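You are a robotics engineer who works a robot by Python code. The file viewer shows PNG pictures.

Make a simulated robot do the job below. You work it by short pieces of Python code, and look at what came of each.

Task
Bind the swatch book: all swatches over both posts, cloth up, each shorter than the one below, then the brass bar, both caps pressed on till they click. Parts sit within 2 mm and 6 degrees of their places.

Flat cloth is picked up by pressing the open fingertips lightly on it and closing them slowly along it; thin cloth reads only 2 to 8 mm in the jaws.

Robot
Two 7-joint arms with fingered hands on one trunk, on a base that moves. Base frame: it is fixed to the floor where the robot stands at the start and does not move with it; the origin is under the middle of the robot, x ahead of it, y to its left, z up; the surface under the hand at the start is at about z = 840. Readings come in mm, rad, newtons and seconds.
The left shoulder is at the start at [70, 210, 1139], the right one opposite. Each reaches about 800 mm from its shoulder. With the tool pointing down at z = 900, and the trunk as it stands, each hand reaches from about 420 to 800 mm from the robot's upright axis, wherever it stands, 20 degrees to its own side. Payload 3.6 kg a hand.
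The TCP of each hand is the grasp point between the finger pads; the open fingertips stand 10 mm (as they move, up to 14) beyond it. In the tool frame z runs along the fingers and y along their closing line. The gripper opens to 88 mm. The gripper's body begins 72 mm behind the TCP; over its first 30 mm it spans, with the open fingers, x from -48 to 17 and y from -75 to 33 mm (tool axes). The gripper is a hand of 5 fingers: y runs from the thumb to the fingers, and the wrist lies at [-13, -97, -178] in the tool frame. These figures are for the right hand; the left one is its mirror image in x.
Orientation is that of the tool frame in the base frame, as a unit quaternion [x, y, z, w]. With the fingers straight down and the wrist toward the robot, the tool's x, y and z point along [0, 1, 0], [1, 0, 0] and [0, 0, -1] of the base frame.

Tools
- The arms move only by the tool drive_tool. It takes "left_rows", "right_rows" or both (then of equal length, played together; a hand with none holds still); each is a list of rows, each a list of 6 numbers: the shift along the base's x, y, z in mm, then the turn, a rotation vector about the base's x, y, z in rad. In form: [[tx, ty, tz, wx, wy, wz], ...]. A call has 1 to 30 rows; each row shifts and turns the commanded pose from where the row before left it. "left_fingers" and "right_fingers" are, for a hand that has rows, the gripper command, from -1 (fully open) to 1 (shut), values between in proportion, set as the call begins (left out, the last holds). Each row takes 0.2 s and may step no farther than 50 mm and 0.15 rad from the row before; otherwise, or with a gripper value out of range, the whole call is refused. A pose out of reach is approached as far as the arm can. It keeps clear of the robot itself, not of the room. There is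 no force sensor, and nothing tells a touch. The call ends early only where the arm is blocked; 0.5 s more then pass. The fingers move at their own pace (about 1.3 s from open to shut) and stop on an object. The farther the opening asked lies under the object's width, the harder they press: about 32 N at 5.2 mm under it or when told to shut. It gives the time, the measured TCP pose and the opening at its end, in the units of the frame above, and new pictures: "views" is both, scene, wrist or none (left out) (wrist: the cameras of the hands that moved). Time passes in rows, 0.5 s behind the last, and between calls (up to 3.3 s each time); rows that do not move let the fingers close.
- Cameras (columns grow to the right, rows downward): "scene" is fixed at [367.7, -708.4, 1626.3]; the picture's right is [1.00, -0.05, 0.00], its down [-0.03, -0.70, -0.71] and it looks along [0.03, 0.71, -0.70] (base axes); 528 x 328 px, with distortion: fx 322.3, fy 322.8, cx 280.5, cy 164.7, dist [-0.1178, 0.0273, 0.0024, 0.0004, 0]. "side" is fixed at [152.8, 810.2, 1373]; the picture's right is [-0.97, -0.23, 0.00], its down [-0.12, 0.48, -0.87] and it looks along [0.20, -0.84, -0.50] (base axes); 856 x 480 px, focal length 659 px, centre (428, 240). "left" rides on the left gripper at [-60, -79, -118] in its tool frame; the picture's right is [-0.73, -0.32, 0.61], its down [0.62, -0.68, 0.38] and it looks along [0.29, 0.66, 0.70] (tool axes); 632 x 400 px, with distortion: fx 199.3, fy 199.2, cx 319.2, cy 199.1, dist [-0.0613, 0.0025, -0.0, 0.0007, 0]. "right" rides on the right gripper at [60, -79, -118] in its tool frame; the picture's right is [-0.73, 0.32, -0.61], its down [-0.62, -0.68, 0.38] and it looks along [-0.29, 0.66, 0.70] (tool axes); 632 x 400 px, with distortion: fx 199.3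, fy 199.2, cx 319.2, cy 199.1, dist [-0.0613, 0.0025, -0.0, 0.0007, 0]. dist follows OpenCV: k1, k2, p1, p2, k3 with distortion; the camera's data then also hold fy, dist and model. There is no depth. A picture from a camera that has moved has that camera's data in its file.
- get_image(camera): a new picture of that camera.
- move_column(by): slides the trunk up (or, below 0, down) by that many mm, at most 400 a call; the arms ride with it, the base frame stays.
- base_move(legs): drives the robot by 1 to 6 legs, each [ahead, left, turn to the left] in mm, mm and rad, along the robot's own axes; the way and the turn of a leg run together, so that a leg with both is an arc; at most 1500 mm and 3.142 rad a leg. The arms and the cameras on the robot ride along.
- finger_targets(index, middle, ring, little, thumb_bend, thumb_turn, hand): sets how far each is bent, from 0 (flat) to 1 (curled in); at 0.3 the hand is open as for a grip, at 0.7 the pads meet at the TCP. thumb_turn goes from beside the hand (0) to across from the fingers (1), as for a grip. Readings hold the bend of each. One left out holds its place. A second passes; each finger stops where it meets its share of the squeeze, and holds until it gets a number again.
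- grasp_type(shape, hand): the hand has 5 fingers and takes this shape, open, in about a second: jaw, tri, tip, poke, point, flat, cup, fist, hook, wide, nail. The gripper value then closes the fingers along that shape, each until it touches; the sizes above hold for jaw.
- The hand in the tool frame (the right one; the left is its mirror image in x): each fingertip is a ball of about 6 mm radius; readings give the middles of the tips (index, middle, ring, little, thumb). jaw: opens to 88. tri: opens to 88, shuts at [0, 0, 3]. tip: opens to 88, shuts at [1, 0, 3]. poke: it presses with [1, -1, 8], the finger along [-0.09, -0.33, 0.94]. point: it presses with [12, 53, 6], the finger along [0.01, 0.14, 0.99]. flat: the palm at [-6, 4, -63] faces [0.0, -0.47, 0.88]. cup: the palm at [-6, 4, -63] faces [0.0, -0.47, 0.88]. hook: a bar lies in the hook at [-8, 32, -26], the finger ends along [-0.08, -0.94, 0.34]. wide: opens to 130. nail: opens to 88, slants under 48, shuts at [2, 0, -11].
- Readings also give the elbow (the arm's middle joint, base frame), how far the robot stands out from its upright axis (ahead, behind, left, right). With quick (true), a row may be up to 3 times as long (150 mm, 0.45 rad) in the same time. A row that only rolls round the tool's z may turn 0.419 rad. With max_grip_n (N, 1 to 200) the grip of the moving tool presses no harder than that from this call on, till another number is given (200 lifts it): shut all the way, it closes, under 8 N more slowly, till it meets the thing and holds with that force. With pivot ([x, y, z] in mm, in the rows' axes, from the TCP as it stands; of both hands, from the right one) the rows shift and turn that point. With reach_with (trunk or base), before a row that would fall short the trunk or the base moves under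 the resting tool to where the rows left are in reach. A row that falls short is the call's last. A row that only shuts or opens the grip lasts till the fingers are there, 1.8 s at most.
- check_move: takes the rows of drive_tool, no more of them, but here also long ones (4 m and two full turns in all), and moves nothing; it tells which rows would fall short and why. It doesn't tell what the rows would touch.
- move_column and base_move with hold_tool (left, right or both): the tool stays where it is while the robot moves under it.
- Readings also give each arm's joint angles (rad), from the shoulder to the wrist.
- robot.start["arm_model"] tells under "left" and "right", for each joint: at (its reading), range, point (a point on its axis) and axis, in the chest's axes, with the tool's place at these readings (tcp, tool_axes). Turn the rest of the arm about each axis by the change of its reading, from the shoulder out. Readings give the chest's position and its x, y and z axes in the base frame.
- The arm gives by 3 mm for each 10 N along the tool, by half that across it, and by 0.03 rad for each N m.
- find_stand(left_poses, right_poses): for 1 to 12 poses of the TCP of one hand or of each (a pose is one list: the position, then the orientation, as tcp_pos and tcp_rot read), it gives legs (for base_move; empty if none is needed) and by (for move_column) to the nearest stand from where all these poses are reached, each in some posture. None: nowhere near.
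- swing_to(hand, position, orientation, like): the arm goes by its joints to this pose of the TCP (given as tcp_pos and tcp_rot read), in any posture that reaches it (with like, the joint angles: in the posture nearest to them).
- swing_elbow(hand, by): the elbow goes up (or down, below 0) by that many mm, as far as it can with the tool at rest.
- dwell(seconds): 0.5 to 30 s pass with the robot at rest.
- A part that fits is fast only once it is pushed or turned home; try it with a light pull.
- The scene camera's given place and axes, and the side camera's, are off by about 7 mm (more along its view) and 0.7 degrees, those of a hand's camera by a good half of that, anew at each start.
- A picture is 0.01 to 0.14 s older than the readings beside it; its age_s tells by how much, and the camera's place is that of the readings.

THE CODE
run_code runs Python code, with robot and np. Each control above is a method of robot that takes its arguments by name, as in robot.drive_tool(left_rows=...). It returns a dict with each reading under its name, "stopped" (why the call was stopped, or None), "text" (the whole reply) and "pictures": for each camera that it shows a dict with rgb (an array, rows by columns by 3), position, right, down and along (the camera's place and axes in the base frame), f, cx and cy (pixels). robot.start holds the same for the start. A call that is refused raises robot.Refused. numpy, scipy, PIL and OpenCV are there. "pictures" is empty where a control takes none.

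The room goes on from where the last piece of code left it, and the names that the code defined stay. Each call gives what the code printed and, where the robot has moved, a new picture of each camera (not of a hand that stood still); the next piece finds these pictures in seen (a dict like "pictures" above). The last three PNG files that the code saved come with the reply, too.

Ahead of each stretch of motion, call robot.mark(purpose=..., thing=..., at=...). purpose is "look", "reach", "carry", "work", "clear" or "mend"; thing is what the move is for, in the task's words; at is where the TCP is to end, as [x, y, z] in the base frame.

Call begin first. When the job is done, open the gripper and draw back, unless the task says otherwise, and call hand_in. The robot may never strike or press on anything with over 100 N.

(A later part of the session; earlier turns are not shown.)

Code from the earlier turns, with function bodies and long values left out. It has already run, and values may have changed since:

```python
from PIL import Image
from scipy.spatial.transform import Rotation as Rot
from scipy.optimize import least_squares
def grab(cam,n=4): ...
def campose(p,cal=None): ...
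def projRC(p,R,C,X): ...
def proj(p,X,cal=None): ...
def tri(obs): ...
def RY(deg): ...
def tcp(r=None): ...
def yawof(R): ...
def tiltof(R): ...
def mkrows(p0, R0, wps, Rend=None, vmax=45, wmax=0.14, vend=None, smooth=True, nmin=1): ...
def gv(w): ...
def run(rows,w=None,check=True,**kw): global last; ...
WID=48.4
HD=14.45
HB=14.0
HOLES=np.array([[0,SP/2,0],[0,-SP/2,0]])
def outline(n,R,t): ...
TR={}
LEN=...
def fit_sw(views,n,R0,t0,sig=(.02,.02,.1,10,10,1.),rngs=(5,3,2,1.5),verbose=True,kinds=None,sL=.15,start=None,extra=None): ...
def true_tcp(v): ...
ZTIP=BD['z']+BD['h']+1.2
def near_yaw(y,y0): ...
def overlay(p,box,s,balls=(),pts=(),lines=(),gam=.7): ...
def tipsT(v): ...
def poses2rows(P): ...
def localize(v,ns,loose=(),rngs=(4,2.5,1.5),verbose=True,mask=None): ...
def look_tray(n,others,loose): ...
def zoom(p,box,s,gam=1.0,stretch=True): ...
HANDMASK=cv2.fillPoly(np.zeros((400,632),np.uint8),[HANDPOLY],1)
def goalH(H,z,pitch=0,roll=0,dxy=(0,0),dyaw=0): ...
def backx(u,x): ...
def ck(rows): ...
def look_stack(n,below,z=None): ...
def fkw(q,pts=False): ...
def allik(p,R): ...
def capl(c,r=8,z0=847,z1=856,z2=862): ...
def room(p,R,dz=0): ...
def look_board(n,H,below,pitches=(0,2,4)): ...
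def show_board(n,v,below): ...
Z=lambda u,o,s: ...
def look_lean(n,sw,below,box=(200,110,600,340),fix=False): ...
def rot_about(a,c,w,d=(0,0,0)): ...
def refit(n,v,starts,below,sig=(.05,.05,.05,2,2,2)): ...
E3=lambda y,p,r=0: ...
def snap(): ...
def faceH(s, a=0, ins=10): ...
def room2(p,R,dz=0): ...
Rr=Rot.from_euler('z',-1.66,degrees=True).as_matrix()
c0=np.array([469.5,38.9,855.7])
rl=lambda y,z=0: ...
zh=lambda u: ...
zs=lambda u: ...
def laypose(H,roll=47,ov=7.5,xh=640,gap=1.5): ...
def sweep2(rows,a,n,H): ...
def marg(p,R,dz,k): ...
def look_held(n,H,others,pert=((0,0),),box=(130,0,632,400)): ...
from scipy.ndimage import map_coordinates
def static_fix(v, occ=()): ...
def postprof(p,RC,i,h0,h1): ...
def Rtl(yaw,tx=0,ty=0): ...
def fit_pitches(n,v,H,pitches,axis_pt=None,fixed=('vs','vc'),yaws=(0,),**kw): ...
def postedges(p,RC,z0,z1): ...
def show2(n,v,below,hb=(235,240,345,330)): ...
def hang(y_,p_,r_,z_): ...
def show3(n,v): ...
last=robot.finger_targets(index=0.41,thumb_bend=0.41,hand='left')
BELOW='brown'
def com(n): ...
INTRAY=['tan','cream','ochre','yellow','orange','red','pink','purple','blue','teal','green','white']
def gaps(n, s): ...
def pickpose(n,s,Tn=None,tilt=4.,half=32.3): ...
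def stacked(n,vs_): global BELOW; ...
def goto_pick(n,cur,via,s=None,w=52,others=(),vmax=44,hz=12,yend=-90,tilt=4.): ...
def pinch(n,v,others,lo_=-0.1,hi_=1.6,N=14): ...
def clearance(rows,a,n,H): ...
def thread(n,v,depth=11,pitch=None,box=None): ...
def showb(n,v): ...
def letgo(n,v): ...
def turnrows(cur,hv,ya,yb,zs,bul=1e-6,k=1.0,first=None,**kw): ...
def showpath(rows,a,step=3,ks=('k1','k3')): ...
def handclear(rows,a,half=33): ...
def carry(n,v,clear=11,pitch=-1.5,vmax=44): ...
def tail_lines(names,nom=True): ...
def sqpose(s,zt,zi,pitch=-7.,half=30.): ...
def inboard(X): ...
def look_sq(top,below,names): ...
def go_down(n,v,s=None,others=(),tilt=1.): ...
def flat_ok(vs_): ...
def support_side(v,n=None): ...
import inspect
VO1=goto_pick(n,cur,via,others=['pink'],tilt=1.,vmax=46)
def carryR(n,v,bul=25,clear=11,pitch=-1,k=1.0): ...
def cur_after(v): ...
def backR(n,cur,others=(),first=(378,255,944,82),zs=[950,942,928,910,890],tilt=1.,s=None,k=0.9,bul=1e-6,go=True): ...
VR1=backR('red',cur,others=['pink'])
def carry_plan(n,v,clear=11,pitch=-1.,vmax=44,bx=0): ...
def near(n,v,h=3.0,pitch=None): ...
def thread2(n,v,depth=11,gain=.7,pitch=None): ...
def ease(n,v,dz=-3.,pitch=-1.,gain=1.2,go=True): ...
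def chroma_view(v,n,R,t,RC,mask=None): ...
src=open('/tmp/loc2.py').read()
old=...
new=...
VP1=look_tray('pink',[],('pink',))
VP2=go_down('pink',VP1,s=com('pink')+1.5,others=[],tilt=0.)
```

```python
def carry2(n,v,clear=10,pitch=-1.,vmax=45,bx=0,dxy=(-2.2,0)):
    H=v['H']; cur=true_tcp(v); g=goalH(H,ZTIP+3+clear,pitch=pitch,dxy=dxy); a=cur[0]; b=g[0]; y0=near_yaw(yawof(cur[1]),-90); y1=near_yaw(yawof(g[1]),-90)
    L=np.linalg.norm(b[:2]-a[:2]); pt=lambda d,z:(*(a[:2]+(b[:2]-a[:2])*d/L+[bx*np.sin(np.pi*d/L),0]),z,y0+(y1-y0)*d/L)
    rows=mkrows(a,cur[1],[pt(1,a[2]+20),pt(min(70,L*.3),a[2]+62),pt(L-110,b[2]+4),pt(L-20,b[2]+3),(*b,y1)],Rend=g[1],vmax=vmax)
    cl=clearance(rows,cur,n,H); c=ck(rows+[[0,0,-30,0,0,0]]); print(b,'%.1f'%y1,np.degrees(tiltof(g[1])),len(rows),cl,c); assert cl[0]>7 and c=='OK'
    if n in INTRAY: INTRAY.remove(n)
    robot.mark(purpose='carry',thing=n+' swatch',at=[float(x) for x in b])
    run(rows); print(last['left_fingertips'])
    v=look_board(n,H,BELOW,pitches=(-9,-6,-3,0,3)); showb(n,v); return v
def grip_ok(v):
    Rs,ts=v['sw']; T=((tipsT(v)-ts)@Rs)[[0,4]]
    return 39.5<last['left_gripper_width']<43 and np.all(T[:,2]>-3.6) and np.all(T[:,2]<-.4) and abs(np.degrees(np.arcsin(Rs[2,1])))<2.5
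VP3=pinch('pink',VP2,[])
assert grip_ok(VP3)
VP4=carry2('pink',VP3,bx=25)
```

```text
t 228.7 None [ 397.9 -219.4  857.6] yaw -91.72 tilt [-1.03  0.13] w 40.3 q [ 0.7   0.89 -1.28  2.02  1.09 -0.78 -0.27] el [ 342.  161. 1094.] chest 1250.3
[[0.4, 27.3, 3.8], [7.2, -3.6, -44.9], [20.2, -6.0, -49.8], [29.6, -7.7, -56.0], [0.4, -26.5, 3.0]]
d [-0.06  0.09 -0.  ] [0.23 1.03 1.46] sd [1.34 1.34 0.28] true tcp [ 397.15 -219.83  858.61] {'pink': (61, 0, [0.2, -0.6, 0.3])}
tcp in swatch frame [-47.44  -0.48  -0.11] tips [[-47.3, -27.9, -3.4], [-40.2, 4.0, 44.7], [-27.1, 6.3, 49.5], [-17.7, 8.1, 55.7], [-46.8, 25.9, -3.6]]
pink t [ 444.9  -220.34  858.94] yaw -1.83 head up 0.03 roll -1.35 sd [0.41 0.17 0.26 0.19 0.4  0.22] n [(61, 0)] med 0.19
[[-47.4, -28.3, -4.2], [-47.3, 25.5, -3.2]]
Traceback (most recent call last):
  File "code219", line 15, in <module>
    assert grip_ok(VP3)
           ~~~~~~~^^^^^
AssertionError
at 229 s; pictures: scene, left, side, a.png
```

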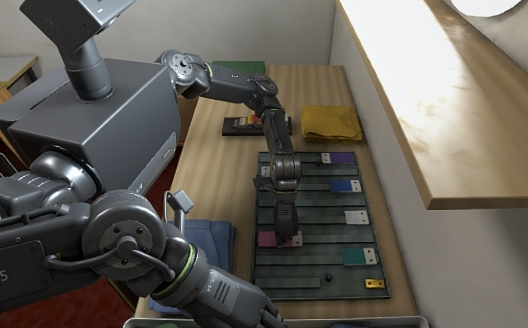

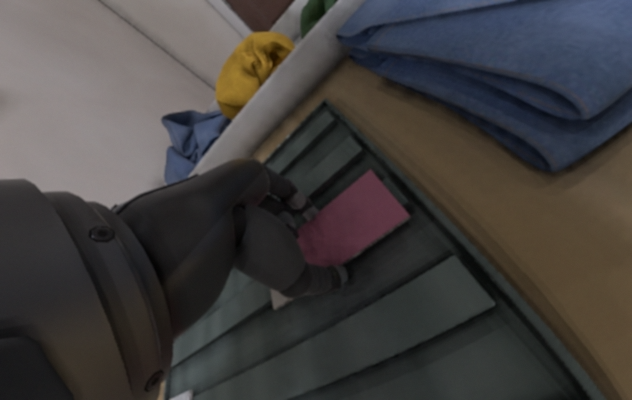

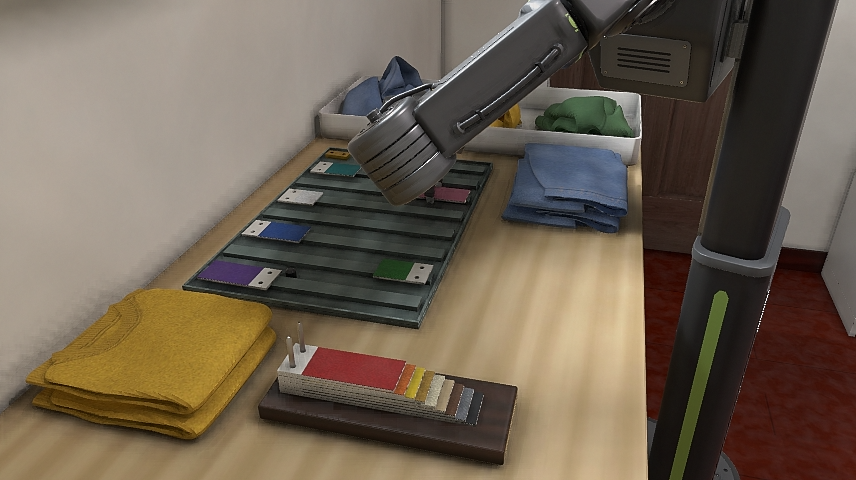

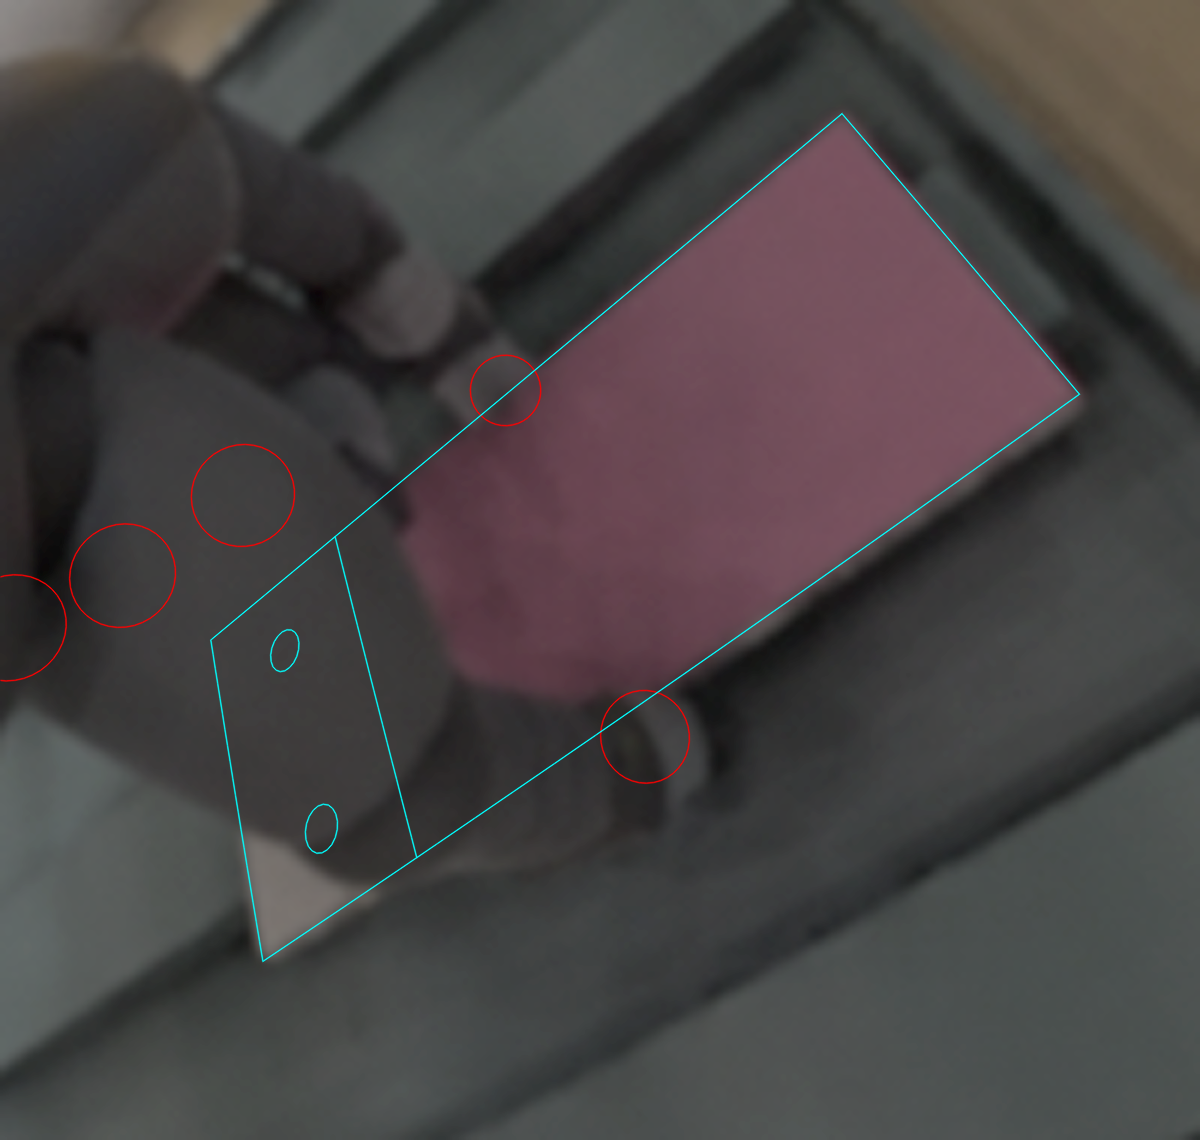

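```python
Rs,ts=VP3['o']['pink']; p,R=true_tcp(VP3); VP3['H']=(R.T@Rs,R.T@(ts-p)); VP3['sw']=(Rs,ts)
VP4=carry2('pink',VP3,bx=25)
```

```text
[383.94 295.44 948.65] -91.7 [-1.12  1.08  0.  ] 15 (10.0, array([384., 295., 949.])) OK
t 232.2 None [386.1 295.4 948.2] yaw -91.60 tilt [-1.36  1.05] w 39.4 q [ 0.82  1.87 -1.58  1.38  2.64 -1.26 -2.23] el [ 186.  293. 1293.] chest 1251.1
[[-0.5, 26.6, 2.6], [6.0, -3.0, -39.1], [21.0, -5.7, -46.3], [29.9, -6.3, -51.8], [0.4, -26.5, 3.0]]
pink score 38 (start 3) t [436.87 295.39 952.64] yaw 0.23 head up 2.32 roll 1.55 d [-0.06  0.02  0.06] [ 0.42 -1.86  0.58]
   tcp in swatch frame [-50.8   -1.13  -1.77] pitch in hand -3.14 tips [[-52.4, -27.8, -3.0], [-42.5, 3.6, 36.7], [-27.0, 6.1, 43.0], [-17.8, 6.6, 47.9], [-49.7, 25.2, -6.1]]
   off aim [3.38 0.53] height of underside over tips 14.7 yaw err 1.47
at 232 s; pictures: scene, left, side, a.png
```

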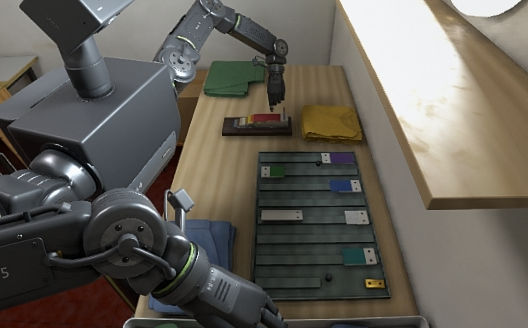

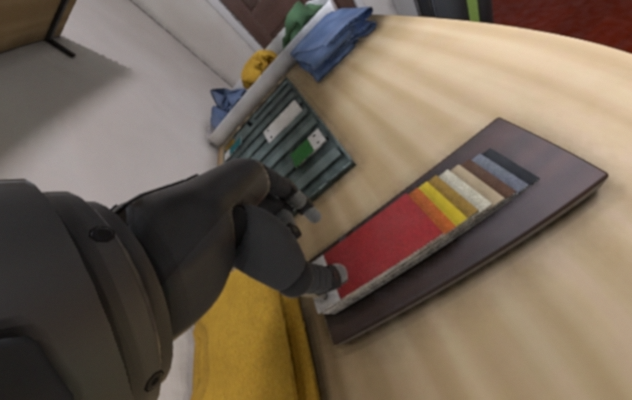

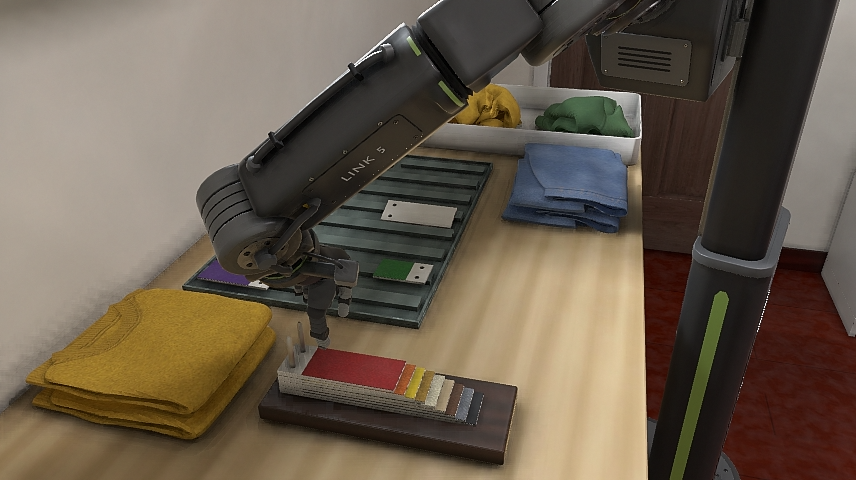

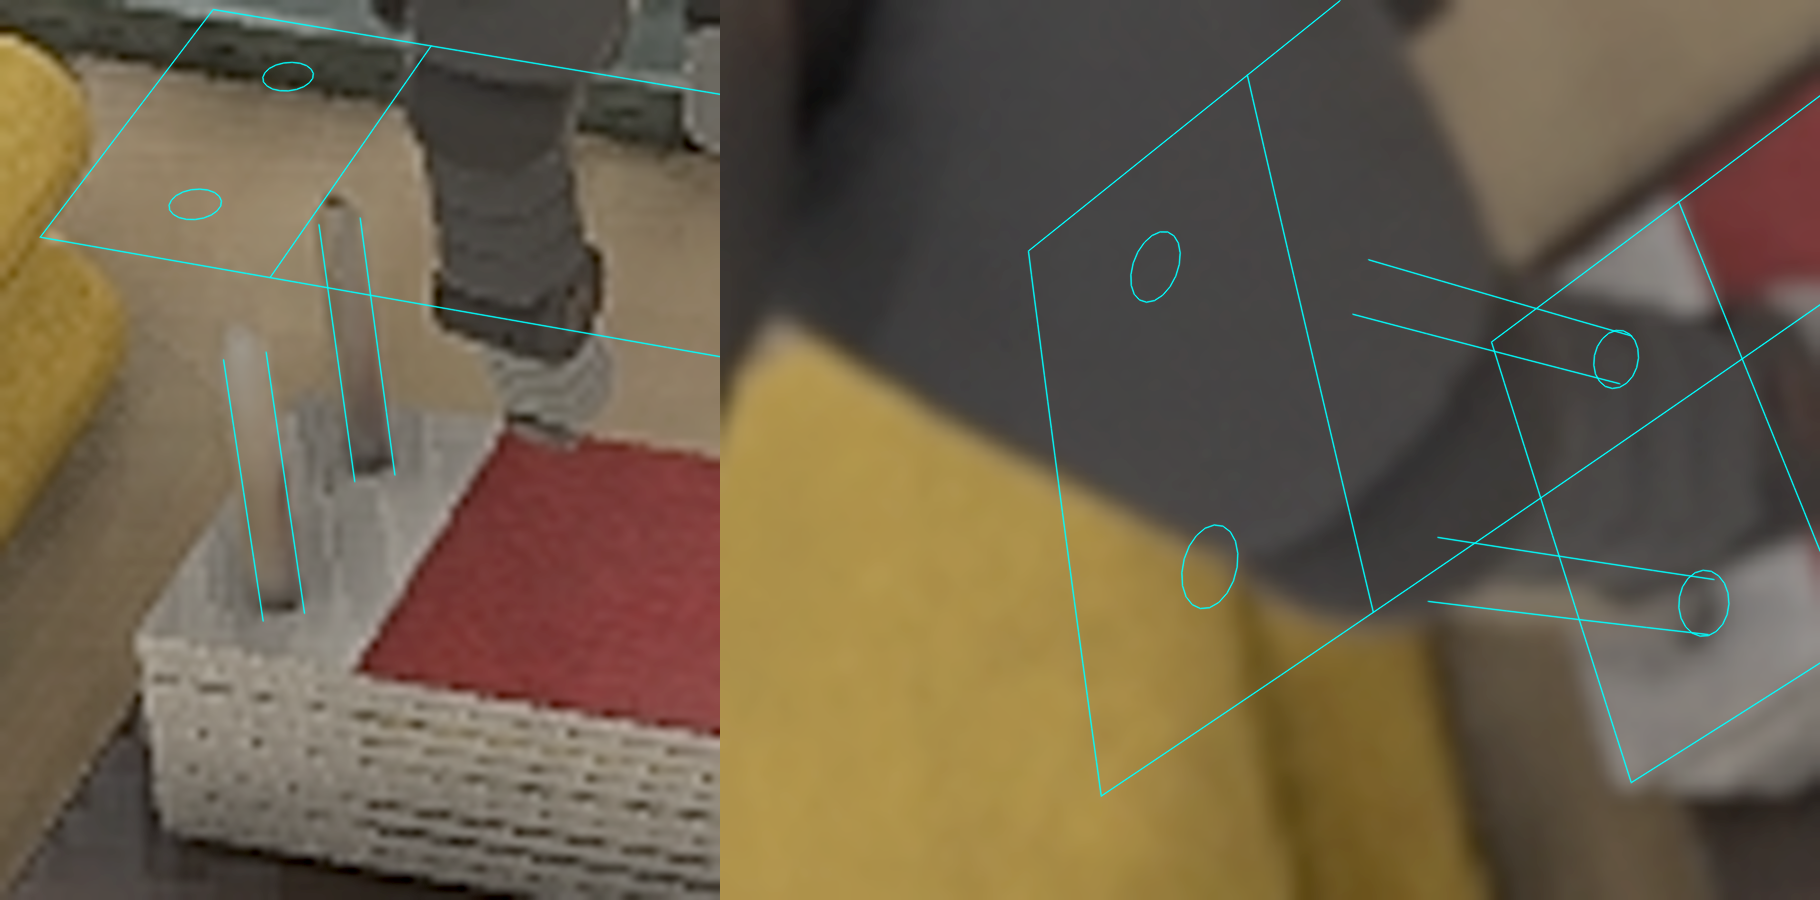

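```python
v=snap(); VPX=v
Image.fromarray(zoom(v['vs'],(365,175,485,245),12,1.0)).save('a.png')
Image.fromarray(zoom(v['vc'],(245,190,325,245),18,1.0)).save('b.png')
Image.fromarray(zoom(v,(240,80,340,180),12,1.0)).save('c.png')
print(HB,HOLES)
```

```text
14.0 [[  0.    13.46   0.  ]
 [  0.   -13.46   0.  ]]
at 232 s; pictures: a.png, b.png, c.png
```

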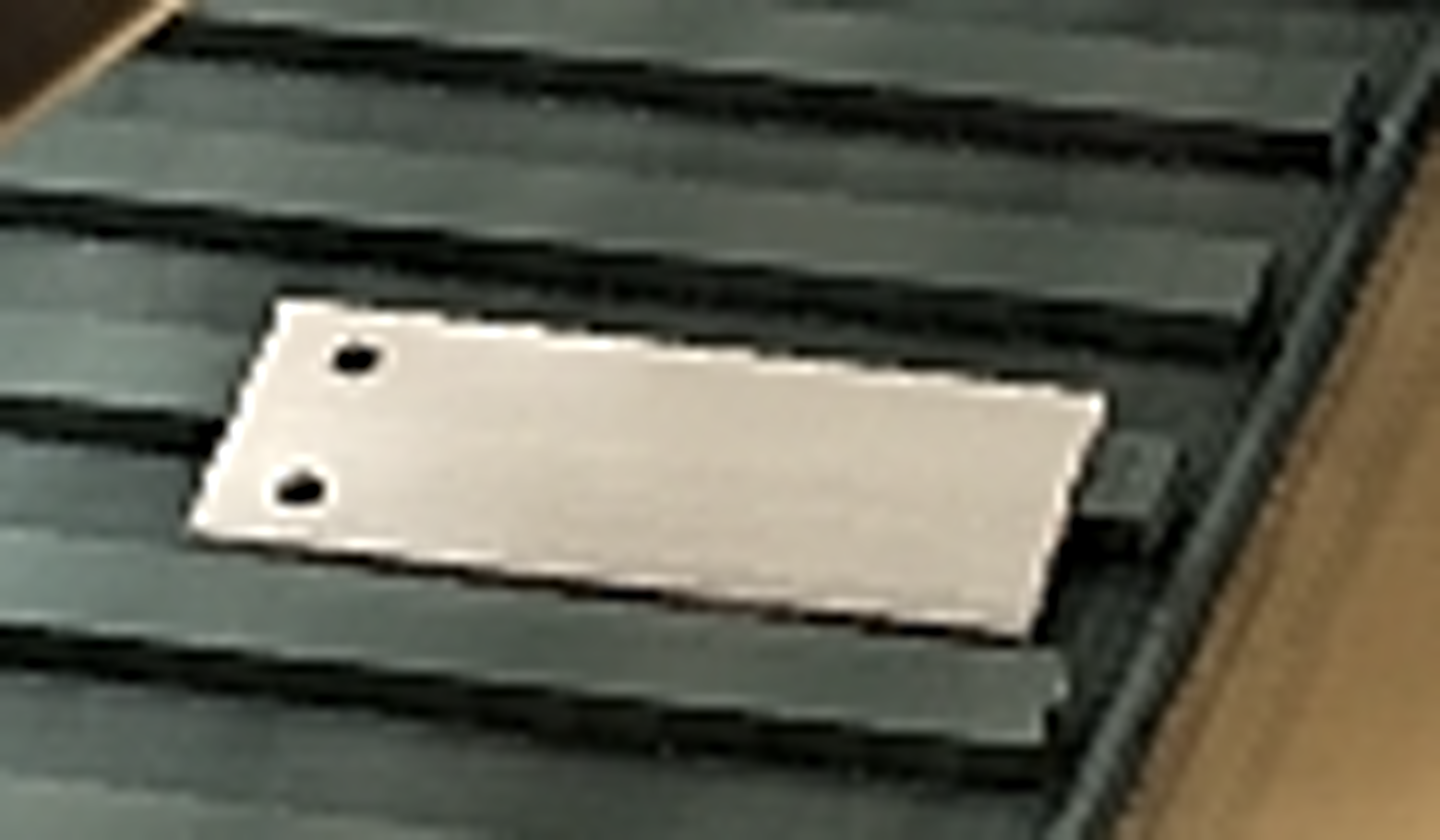

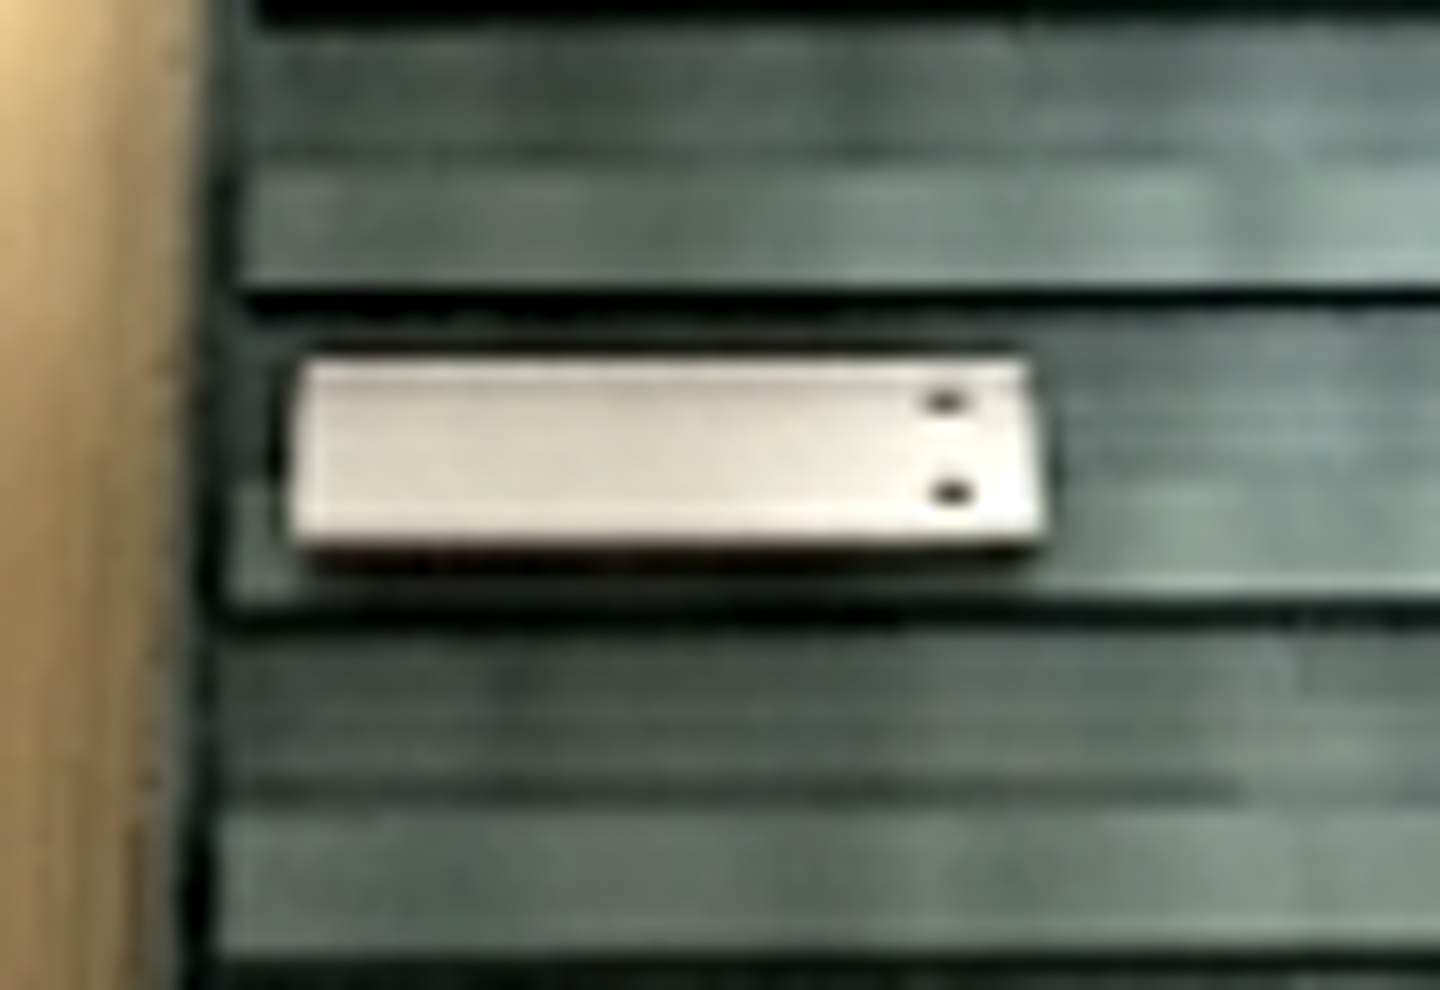

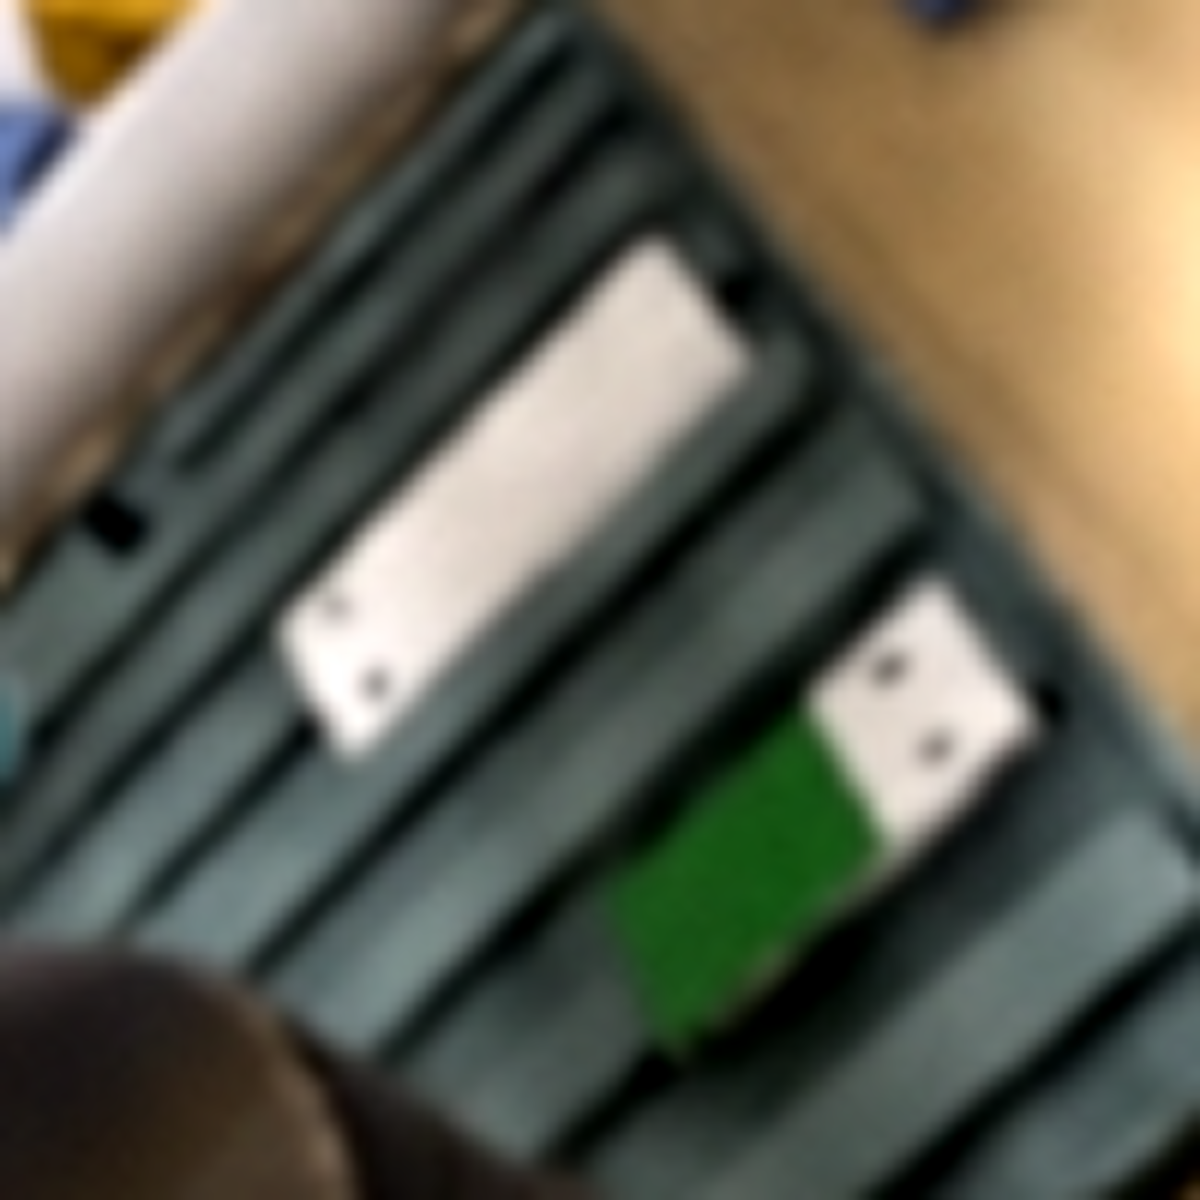

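```python
v=VPX; vs,vc=v['vs'],v['vc']
S_=lambda x,y:np.array([365+x/12-.5,175+y/12-.5]); C_=lambda x,y:np.array([245+x/18-.5,190+y/18-.5]); L_=lambda x,y:np.array([240+x/12-.5,80+y/12-.5])
hA,eA=tri([(vs,S_(300,489)),(vc,C_(944,401)),(v,L_(375,682))]); hB,eB=tri([(vs,S_(355,358)),(vc,C_(952,492)),(v,L_(335,603))])
print(hA,eA,hB,eB,np.linalg.norm(hA-hB))
w2=WID/2; L=LEN['pink']
obs=[(vs,S_(300,489),[0,13.46,0]),(vs,S_(355,358),[0,-13.46,0]),(vc,C_(944,401),[0,13.46,0]),(vc,C_(952,492),[0,-13.46,0]),(v,L_(375,682),[0,13.46,0]),(v,L_(335,603),[0,-13.46,0]),
     (vs,S_(1106,396),[HD-L,-w2,0]),(vs,S_(279,297),[HD,-w2,0]),(vc,C_(302,357),[HD-L,w2,0]),(vc,C_(1028,357),[HD,w2,0]),(v,L_(660,232),[HD-L,-w2,0])]
def f(x):
    R=Rot.from_rotvec(x[:3]).as_matrix(); return np.concatenate([proj(p,R@np.array(X,float)+x[3:])-u for p,u,X in obs])
so=least_squares(f,np.r_[-.4,0,0,(hA+hB)/2]); Rp=Rot.from_rotvec(so.x[:3]).as_matrix(); tp=so.x[3:]; print(Rot.from_matrix(Rp).as_euler('ZYX',degrees=True),tp,so.fun.round(1))
Rp,tp=fit_sw([(vs,None,None),(vc,None,None),(v,HANDMASK,None)],'pink',Rp,tp,sig=(.05,.02,.03,2,2,2),rngs=(2,1.5),kinds=(0,1,2,4,5,6))
for X in [(HD,w2,0),(HD,-w2,0),(HD-L,-w2,0),(HD-L,w2,0)]: print(Rp@np.array(X)+tp, Rp@(np.array(X)-[0,0,3])+tp)
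ln=outline('pink',Rp,tp)
Image.fromarray(overlay(vs,(365,175,485,245),12,lines=ln)).save('a.png'); Image.fromarray(overlay(vc,(245,190,325,245),18,lines=ln)).save('b.png')
print(Rr,c0)
```

```text
[ 451.88 -125.7   853.67] [0.3, 0.06, 0.46] [ 450.38 -150.5   862.22] [0.43, 0.23, 0.73] 26.280514921744714
[ -2.35  -0.5  -17.24] [ 451.16 -137.74  858.04] [ 0.2  0.1  0.3  0.1 -0.1 -0.3 -0.2  0.  -0.4  0.3 -0.5  0.6 -0.1  0.2  0.5 -0.1  0.   0.1 -0.2  0.  -0.8  0.2]
pink t [ 451.21 -138.05  857.5 ] yaw -2.16 head up 0.17 roll -16.72 sd [0.4  0.19 0.3  0.15 0.29 0.17] n [(122, 2), (122, 1), (122, 0)] med 0.19
[ 466.54 -115.43  850.58] [ 466.52 -116.3   847.71]
[ 464.75 -161.75  864.5 ] [ 464.73 -162.62  861.63]
[ 343.54 -157.18  864.15] [ 343.51 -158.04  861.28]
[ 345.33 -110.86  850.23] [ 345.3  -111.72  847.35]
[[ 1.    0.03  0.  ]
 [-0.03  1.   -0.  ]
 [-0.    0.    1.  ]] [469.5  38.9 855.7]
at 232 s; pictures: a.png, b.png
```

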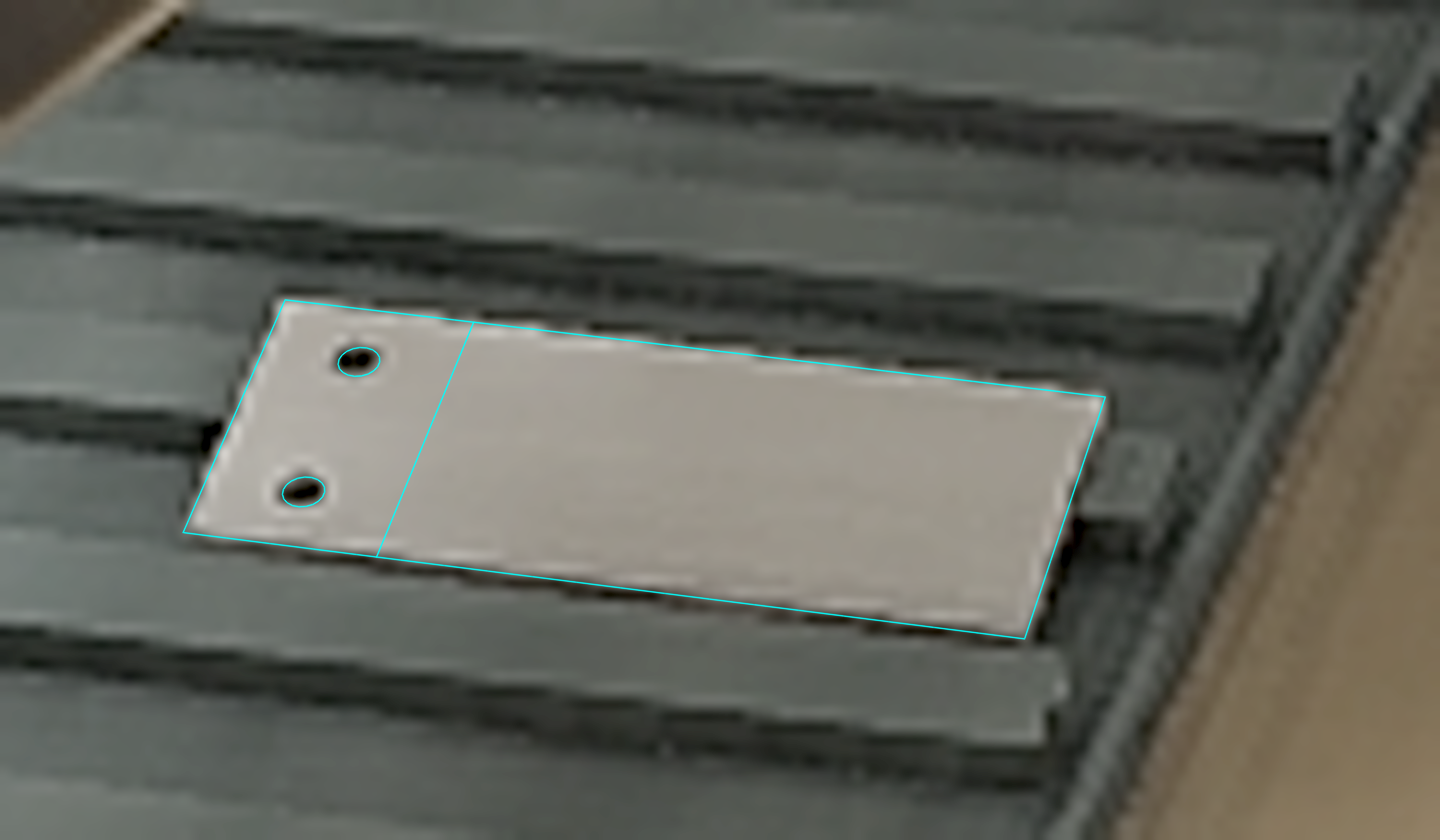

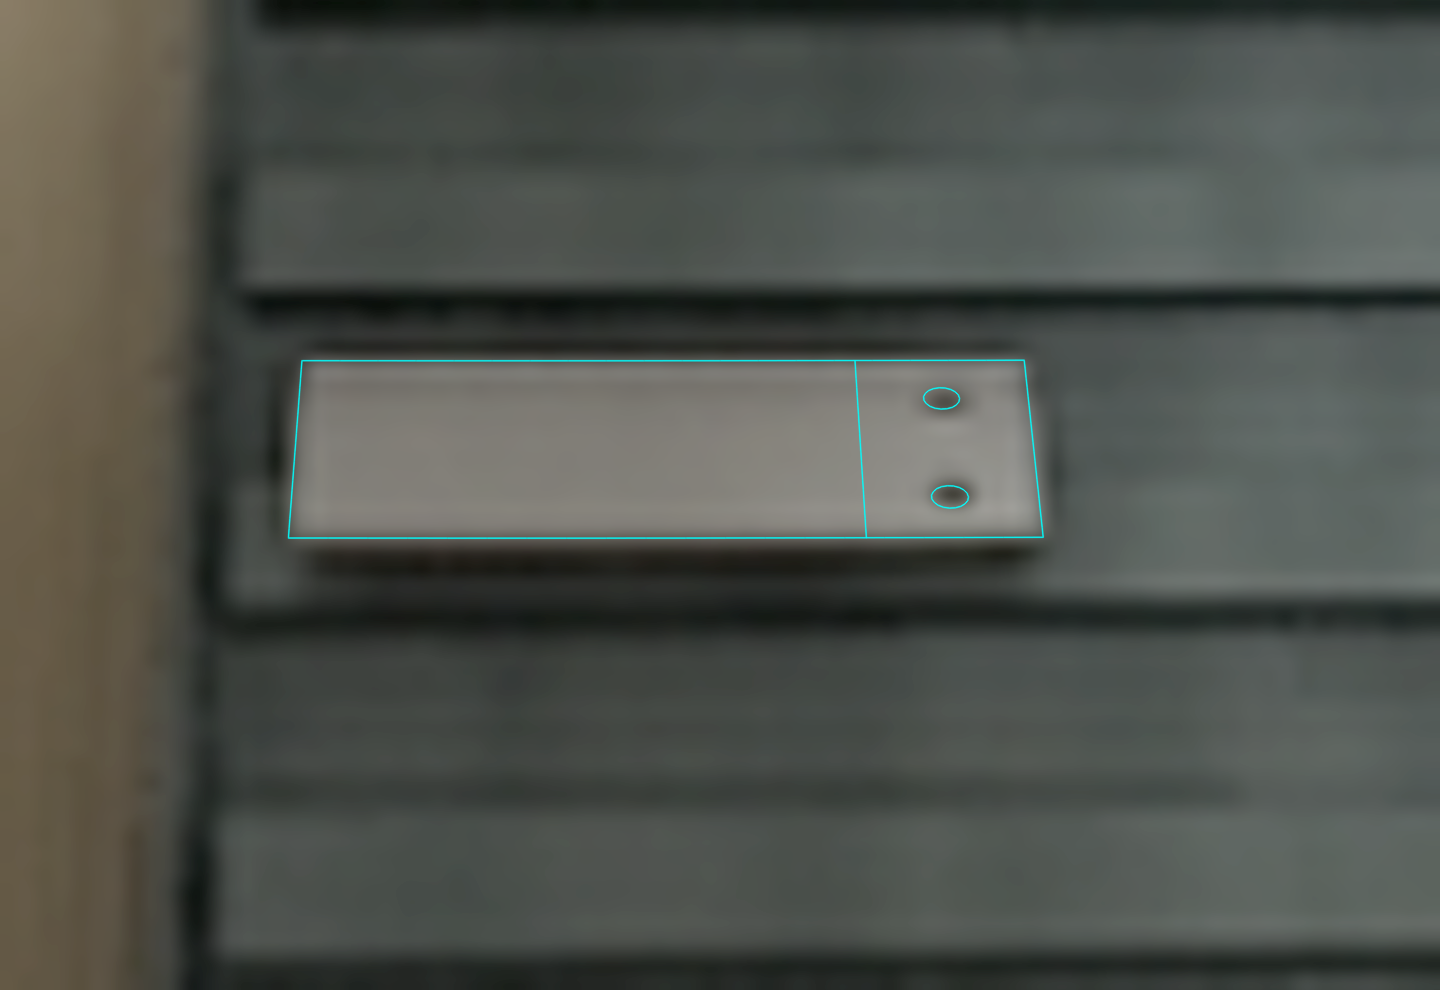

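```python
vs=grab('side',10); vc=grab('scene',10)
def prof(p,xs,ys,z,RC=None):
    RC=RC or campose(p); out=[]
    for x in xs:
        X=np.c_[np.full(len(ys),x),ys+(405-x)*0.0297,np.full(len(ys),z)]; u=projRC(p,*RC,X)
        out.append(map_coordinates(p['avg'].mean(2),[u[:,1],u[:,0]],order=1))
    return np.mean(out,0)
ys=np.arange(-240,20,.5)
import PIL.ImageDraw as ID
im=Image.new('RGB',(1560,900),'white'); dr=ID.Draw(im)
for y in range(-240,20,10): dr.line([((y+240)*6,0),((y+240)*6,900)],fill=(220,220,220)); dr.text(((y+240)*6+2,2),str(y),fill='black')
for k,(p,xs,col) in enumerate([(vs,np.arange(475,530,2.),'red'),(vc,np.arange(475,530,2.),'blue'),(vs,np.arange(360,450,2.),'orange'),(vc,np.arange(360,450,2.),'green')]):
    g=prof(p,xs,ys,855.7); dr.line([((y+240)*6,(440 if k<2 else 890)-min(a,130)*3) for y,a in zip(ys,g)],fill=col,width=2)
im.save('a.png')
Image.fromarray(np.hstack([zoom(vs,(295,280,365,360),12,.8),zoom(VP2,(285,180,365,260),12,.8)])).save('b.png')
```

```text
at 232 s; pictures: a.png, b.png
```

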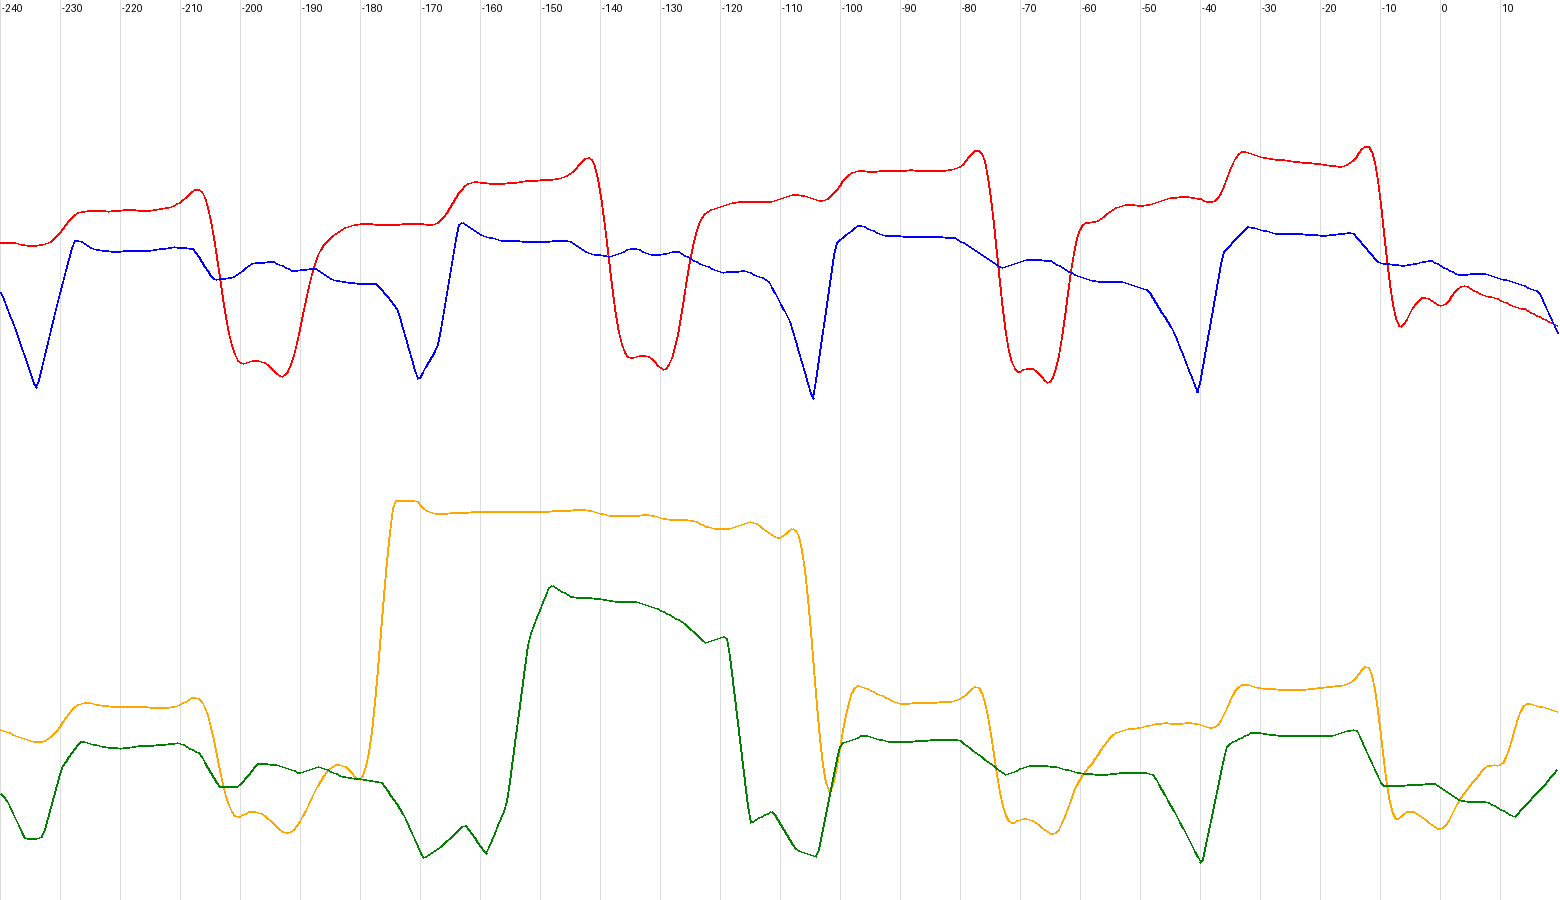

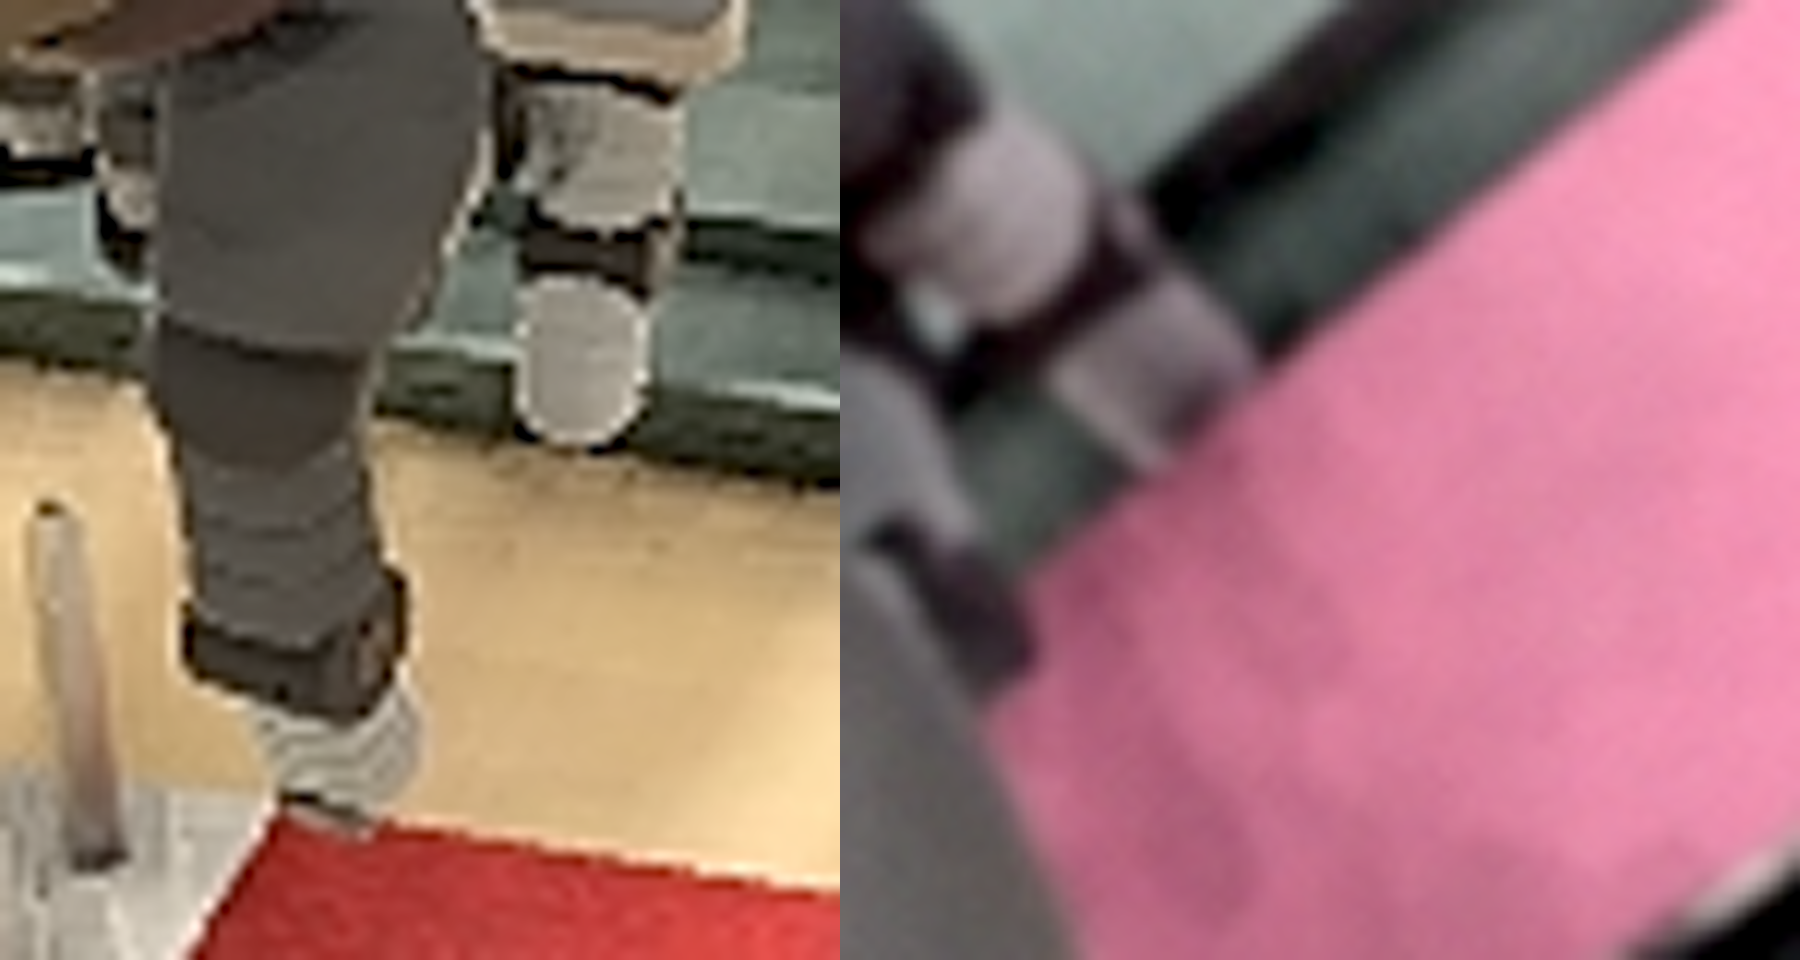

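```python
PINK0=(Rp.copy(),tp.copy())
IT=np.array([0.3,33.0,3.4])   # index tip in the tool frame at ask 55
def ipose(y,z,th,x=405.,it=None):
    R=Rot.from_euler('z',-1.7,degrees=True).as_matrix()@Rot.from_euler('x',th,degrees=True).as_matrix()@RY(-90)
    return np.array([x+0.03*(y+100),y,z])-R@(IT if it is None else it),R
Cw=np.array([-101.5,849.2])
pol=lambda r,a:(Cw[0]-r*np.cos(np.radians(a)),Cw[1]+r*np.sin(np.radians(a)))
print(RY(-90)@[0,1,0], ipose(-170,862,8)[1]@[0,-33,2]+ipose(-170,862,8)[0])
p,R=tcp(); cur=(p+[-1,-1.5,1.4],R)
hv=ipose(-174,873,6)
rows0=mkrows(cur[0],cur[1],[(388,235,948,-91.6),(420,20,925,-91.7),(410,-105,895,-91.7),(*hv[0],-91.7)],Rend=hv[1],vmax=46)
P=[hv,ipose(-168,862,6),ipose(-152,862,6)]+[ipose(*pol(r,a),t) for r,a,t in ((52.4,22,11),(52.4,30,17),(52,38,23),(51.4,46,29),(49.5,55,35))]+[ipose(y,888,35) for y in (-120,-110,-100)]
print(len(rows0),handclear(rows0,cur),ck(rows0+poses2rows(P)))
for q in P: print(q[0].round(1),[s_[:75] for s_ in room2(*q) if s_[:2] in('k1','k3')])
```

```text
[ 0. -1.  0.] [ 404.53 -104.86  872.57]
12 (36.2, array([388., 241., 948.])) OK
[ 403.4 -141.5  879.8] ['k3 psi -2.27..-0.96 best 0.39 q [ 0.5  1.  -0.9  2.1  1.2 -1.  -0.4] el [ 3']
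[ 403.6 -135.5  868.8] ['k3 psi -2.27..-0.96 best 0.41 q [ 0.5  1.1 -1.   2.1  1.2 -0.9 -0.4] el [ 3']
[ 404.1 -119.5  868.8] ['k3 psi -2.27..-0.96 best 0.40 q [ 0.4  1.1 -0.9  2.1  1.2 -0.9 -0.5] el [ 2']
[ 404.1 -118.3  878.5] ['k3 psi -2.18..-0.96 best 0.38 q [ 0.7  1.1 -1.2  2.1  1.2 -1.  -0.3] el [ 3']
[ 404.2 -116.3  888.3] ['k1 psi -0.70..-0.61 best 0.00 q [-1.1  2.5  0.4  2.2  1.1 -0.3  0.3] el [ 4', 'k3 psi -2.01..-0.96 best 0.36 q [ 1.   1.1 -1.5  2.2  1.2 -1.  -0.2] el [ 3']
[ 404.3 -113.4  897.2] ['k1 psi -0.70..-0.70 best 0.02 q [-1.1  2.5  0.4  2.2  1.3 -0.4  0.2] el [ 4', 'k3 psi -1.83..-0.96 best 0.35 q [ 1.2  1.  -1.7  2.2  1.2 -1.1 -0.1] el [ 3']
[ 404.4 -110.   905.1] ['k1 psi -0.79..-0.79 best 0.00 q [-1.2  2.5  0.5  2.2  1.4 -0.6  0.2] el [ 4', 'k3 psi -1.75..-0.96 best 0.35 q [ 1.5  0.9 -2.1  2.2  1.3 -1.   0. ] el [ 3']
[ 404.5 -104.8  911.5] ['k3 psi -1.57..-0.87 best 0.35 q [ 1.7  0.8 -2.2  2.1  1.3 -1.1  0.1] el [ 4']
[404.8 -94.9 909.7] ['k1 psi -0.79..-0.79 best 0.01 q [-1.1  2.5  0.5  2.2  1.4 -0.7  0.2] el [ 4', 'k3 psi -1.57..-0.87 best 0.36 q [ 1.7  0.9 -2.2  2.2  1.3 -1.1  0. ] el [ 4']
[405.1 -84.9 909.7] ['k1 psi -0.79..-0.79 best 0.02 q [-1.1  2.5  0.5  2.2  1.4 -0.7  0.1] el [ 4', 'k3 psi -1.57..-0.96 best 0.34 q [ 1.7  0.9 -2.2  2.2  1.3 -1.1  0. ] el [ 4']
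[405.4 -74.9 909.7] ['k1 psi -0.79..-0.70 best 0.03 q [-1.1  2.5  0.5  2.2  1.4 -0.7  0.1] el [ 4', 'k3 psi -1.57..-0.96 best 0.33 q [ 1.7  0.9 -2.2  2.2  1.3 -1.1 -0. ] el [ 3']
at 232 s; pictures: scene, side
```

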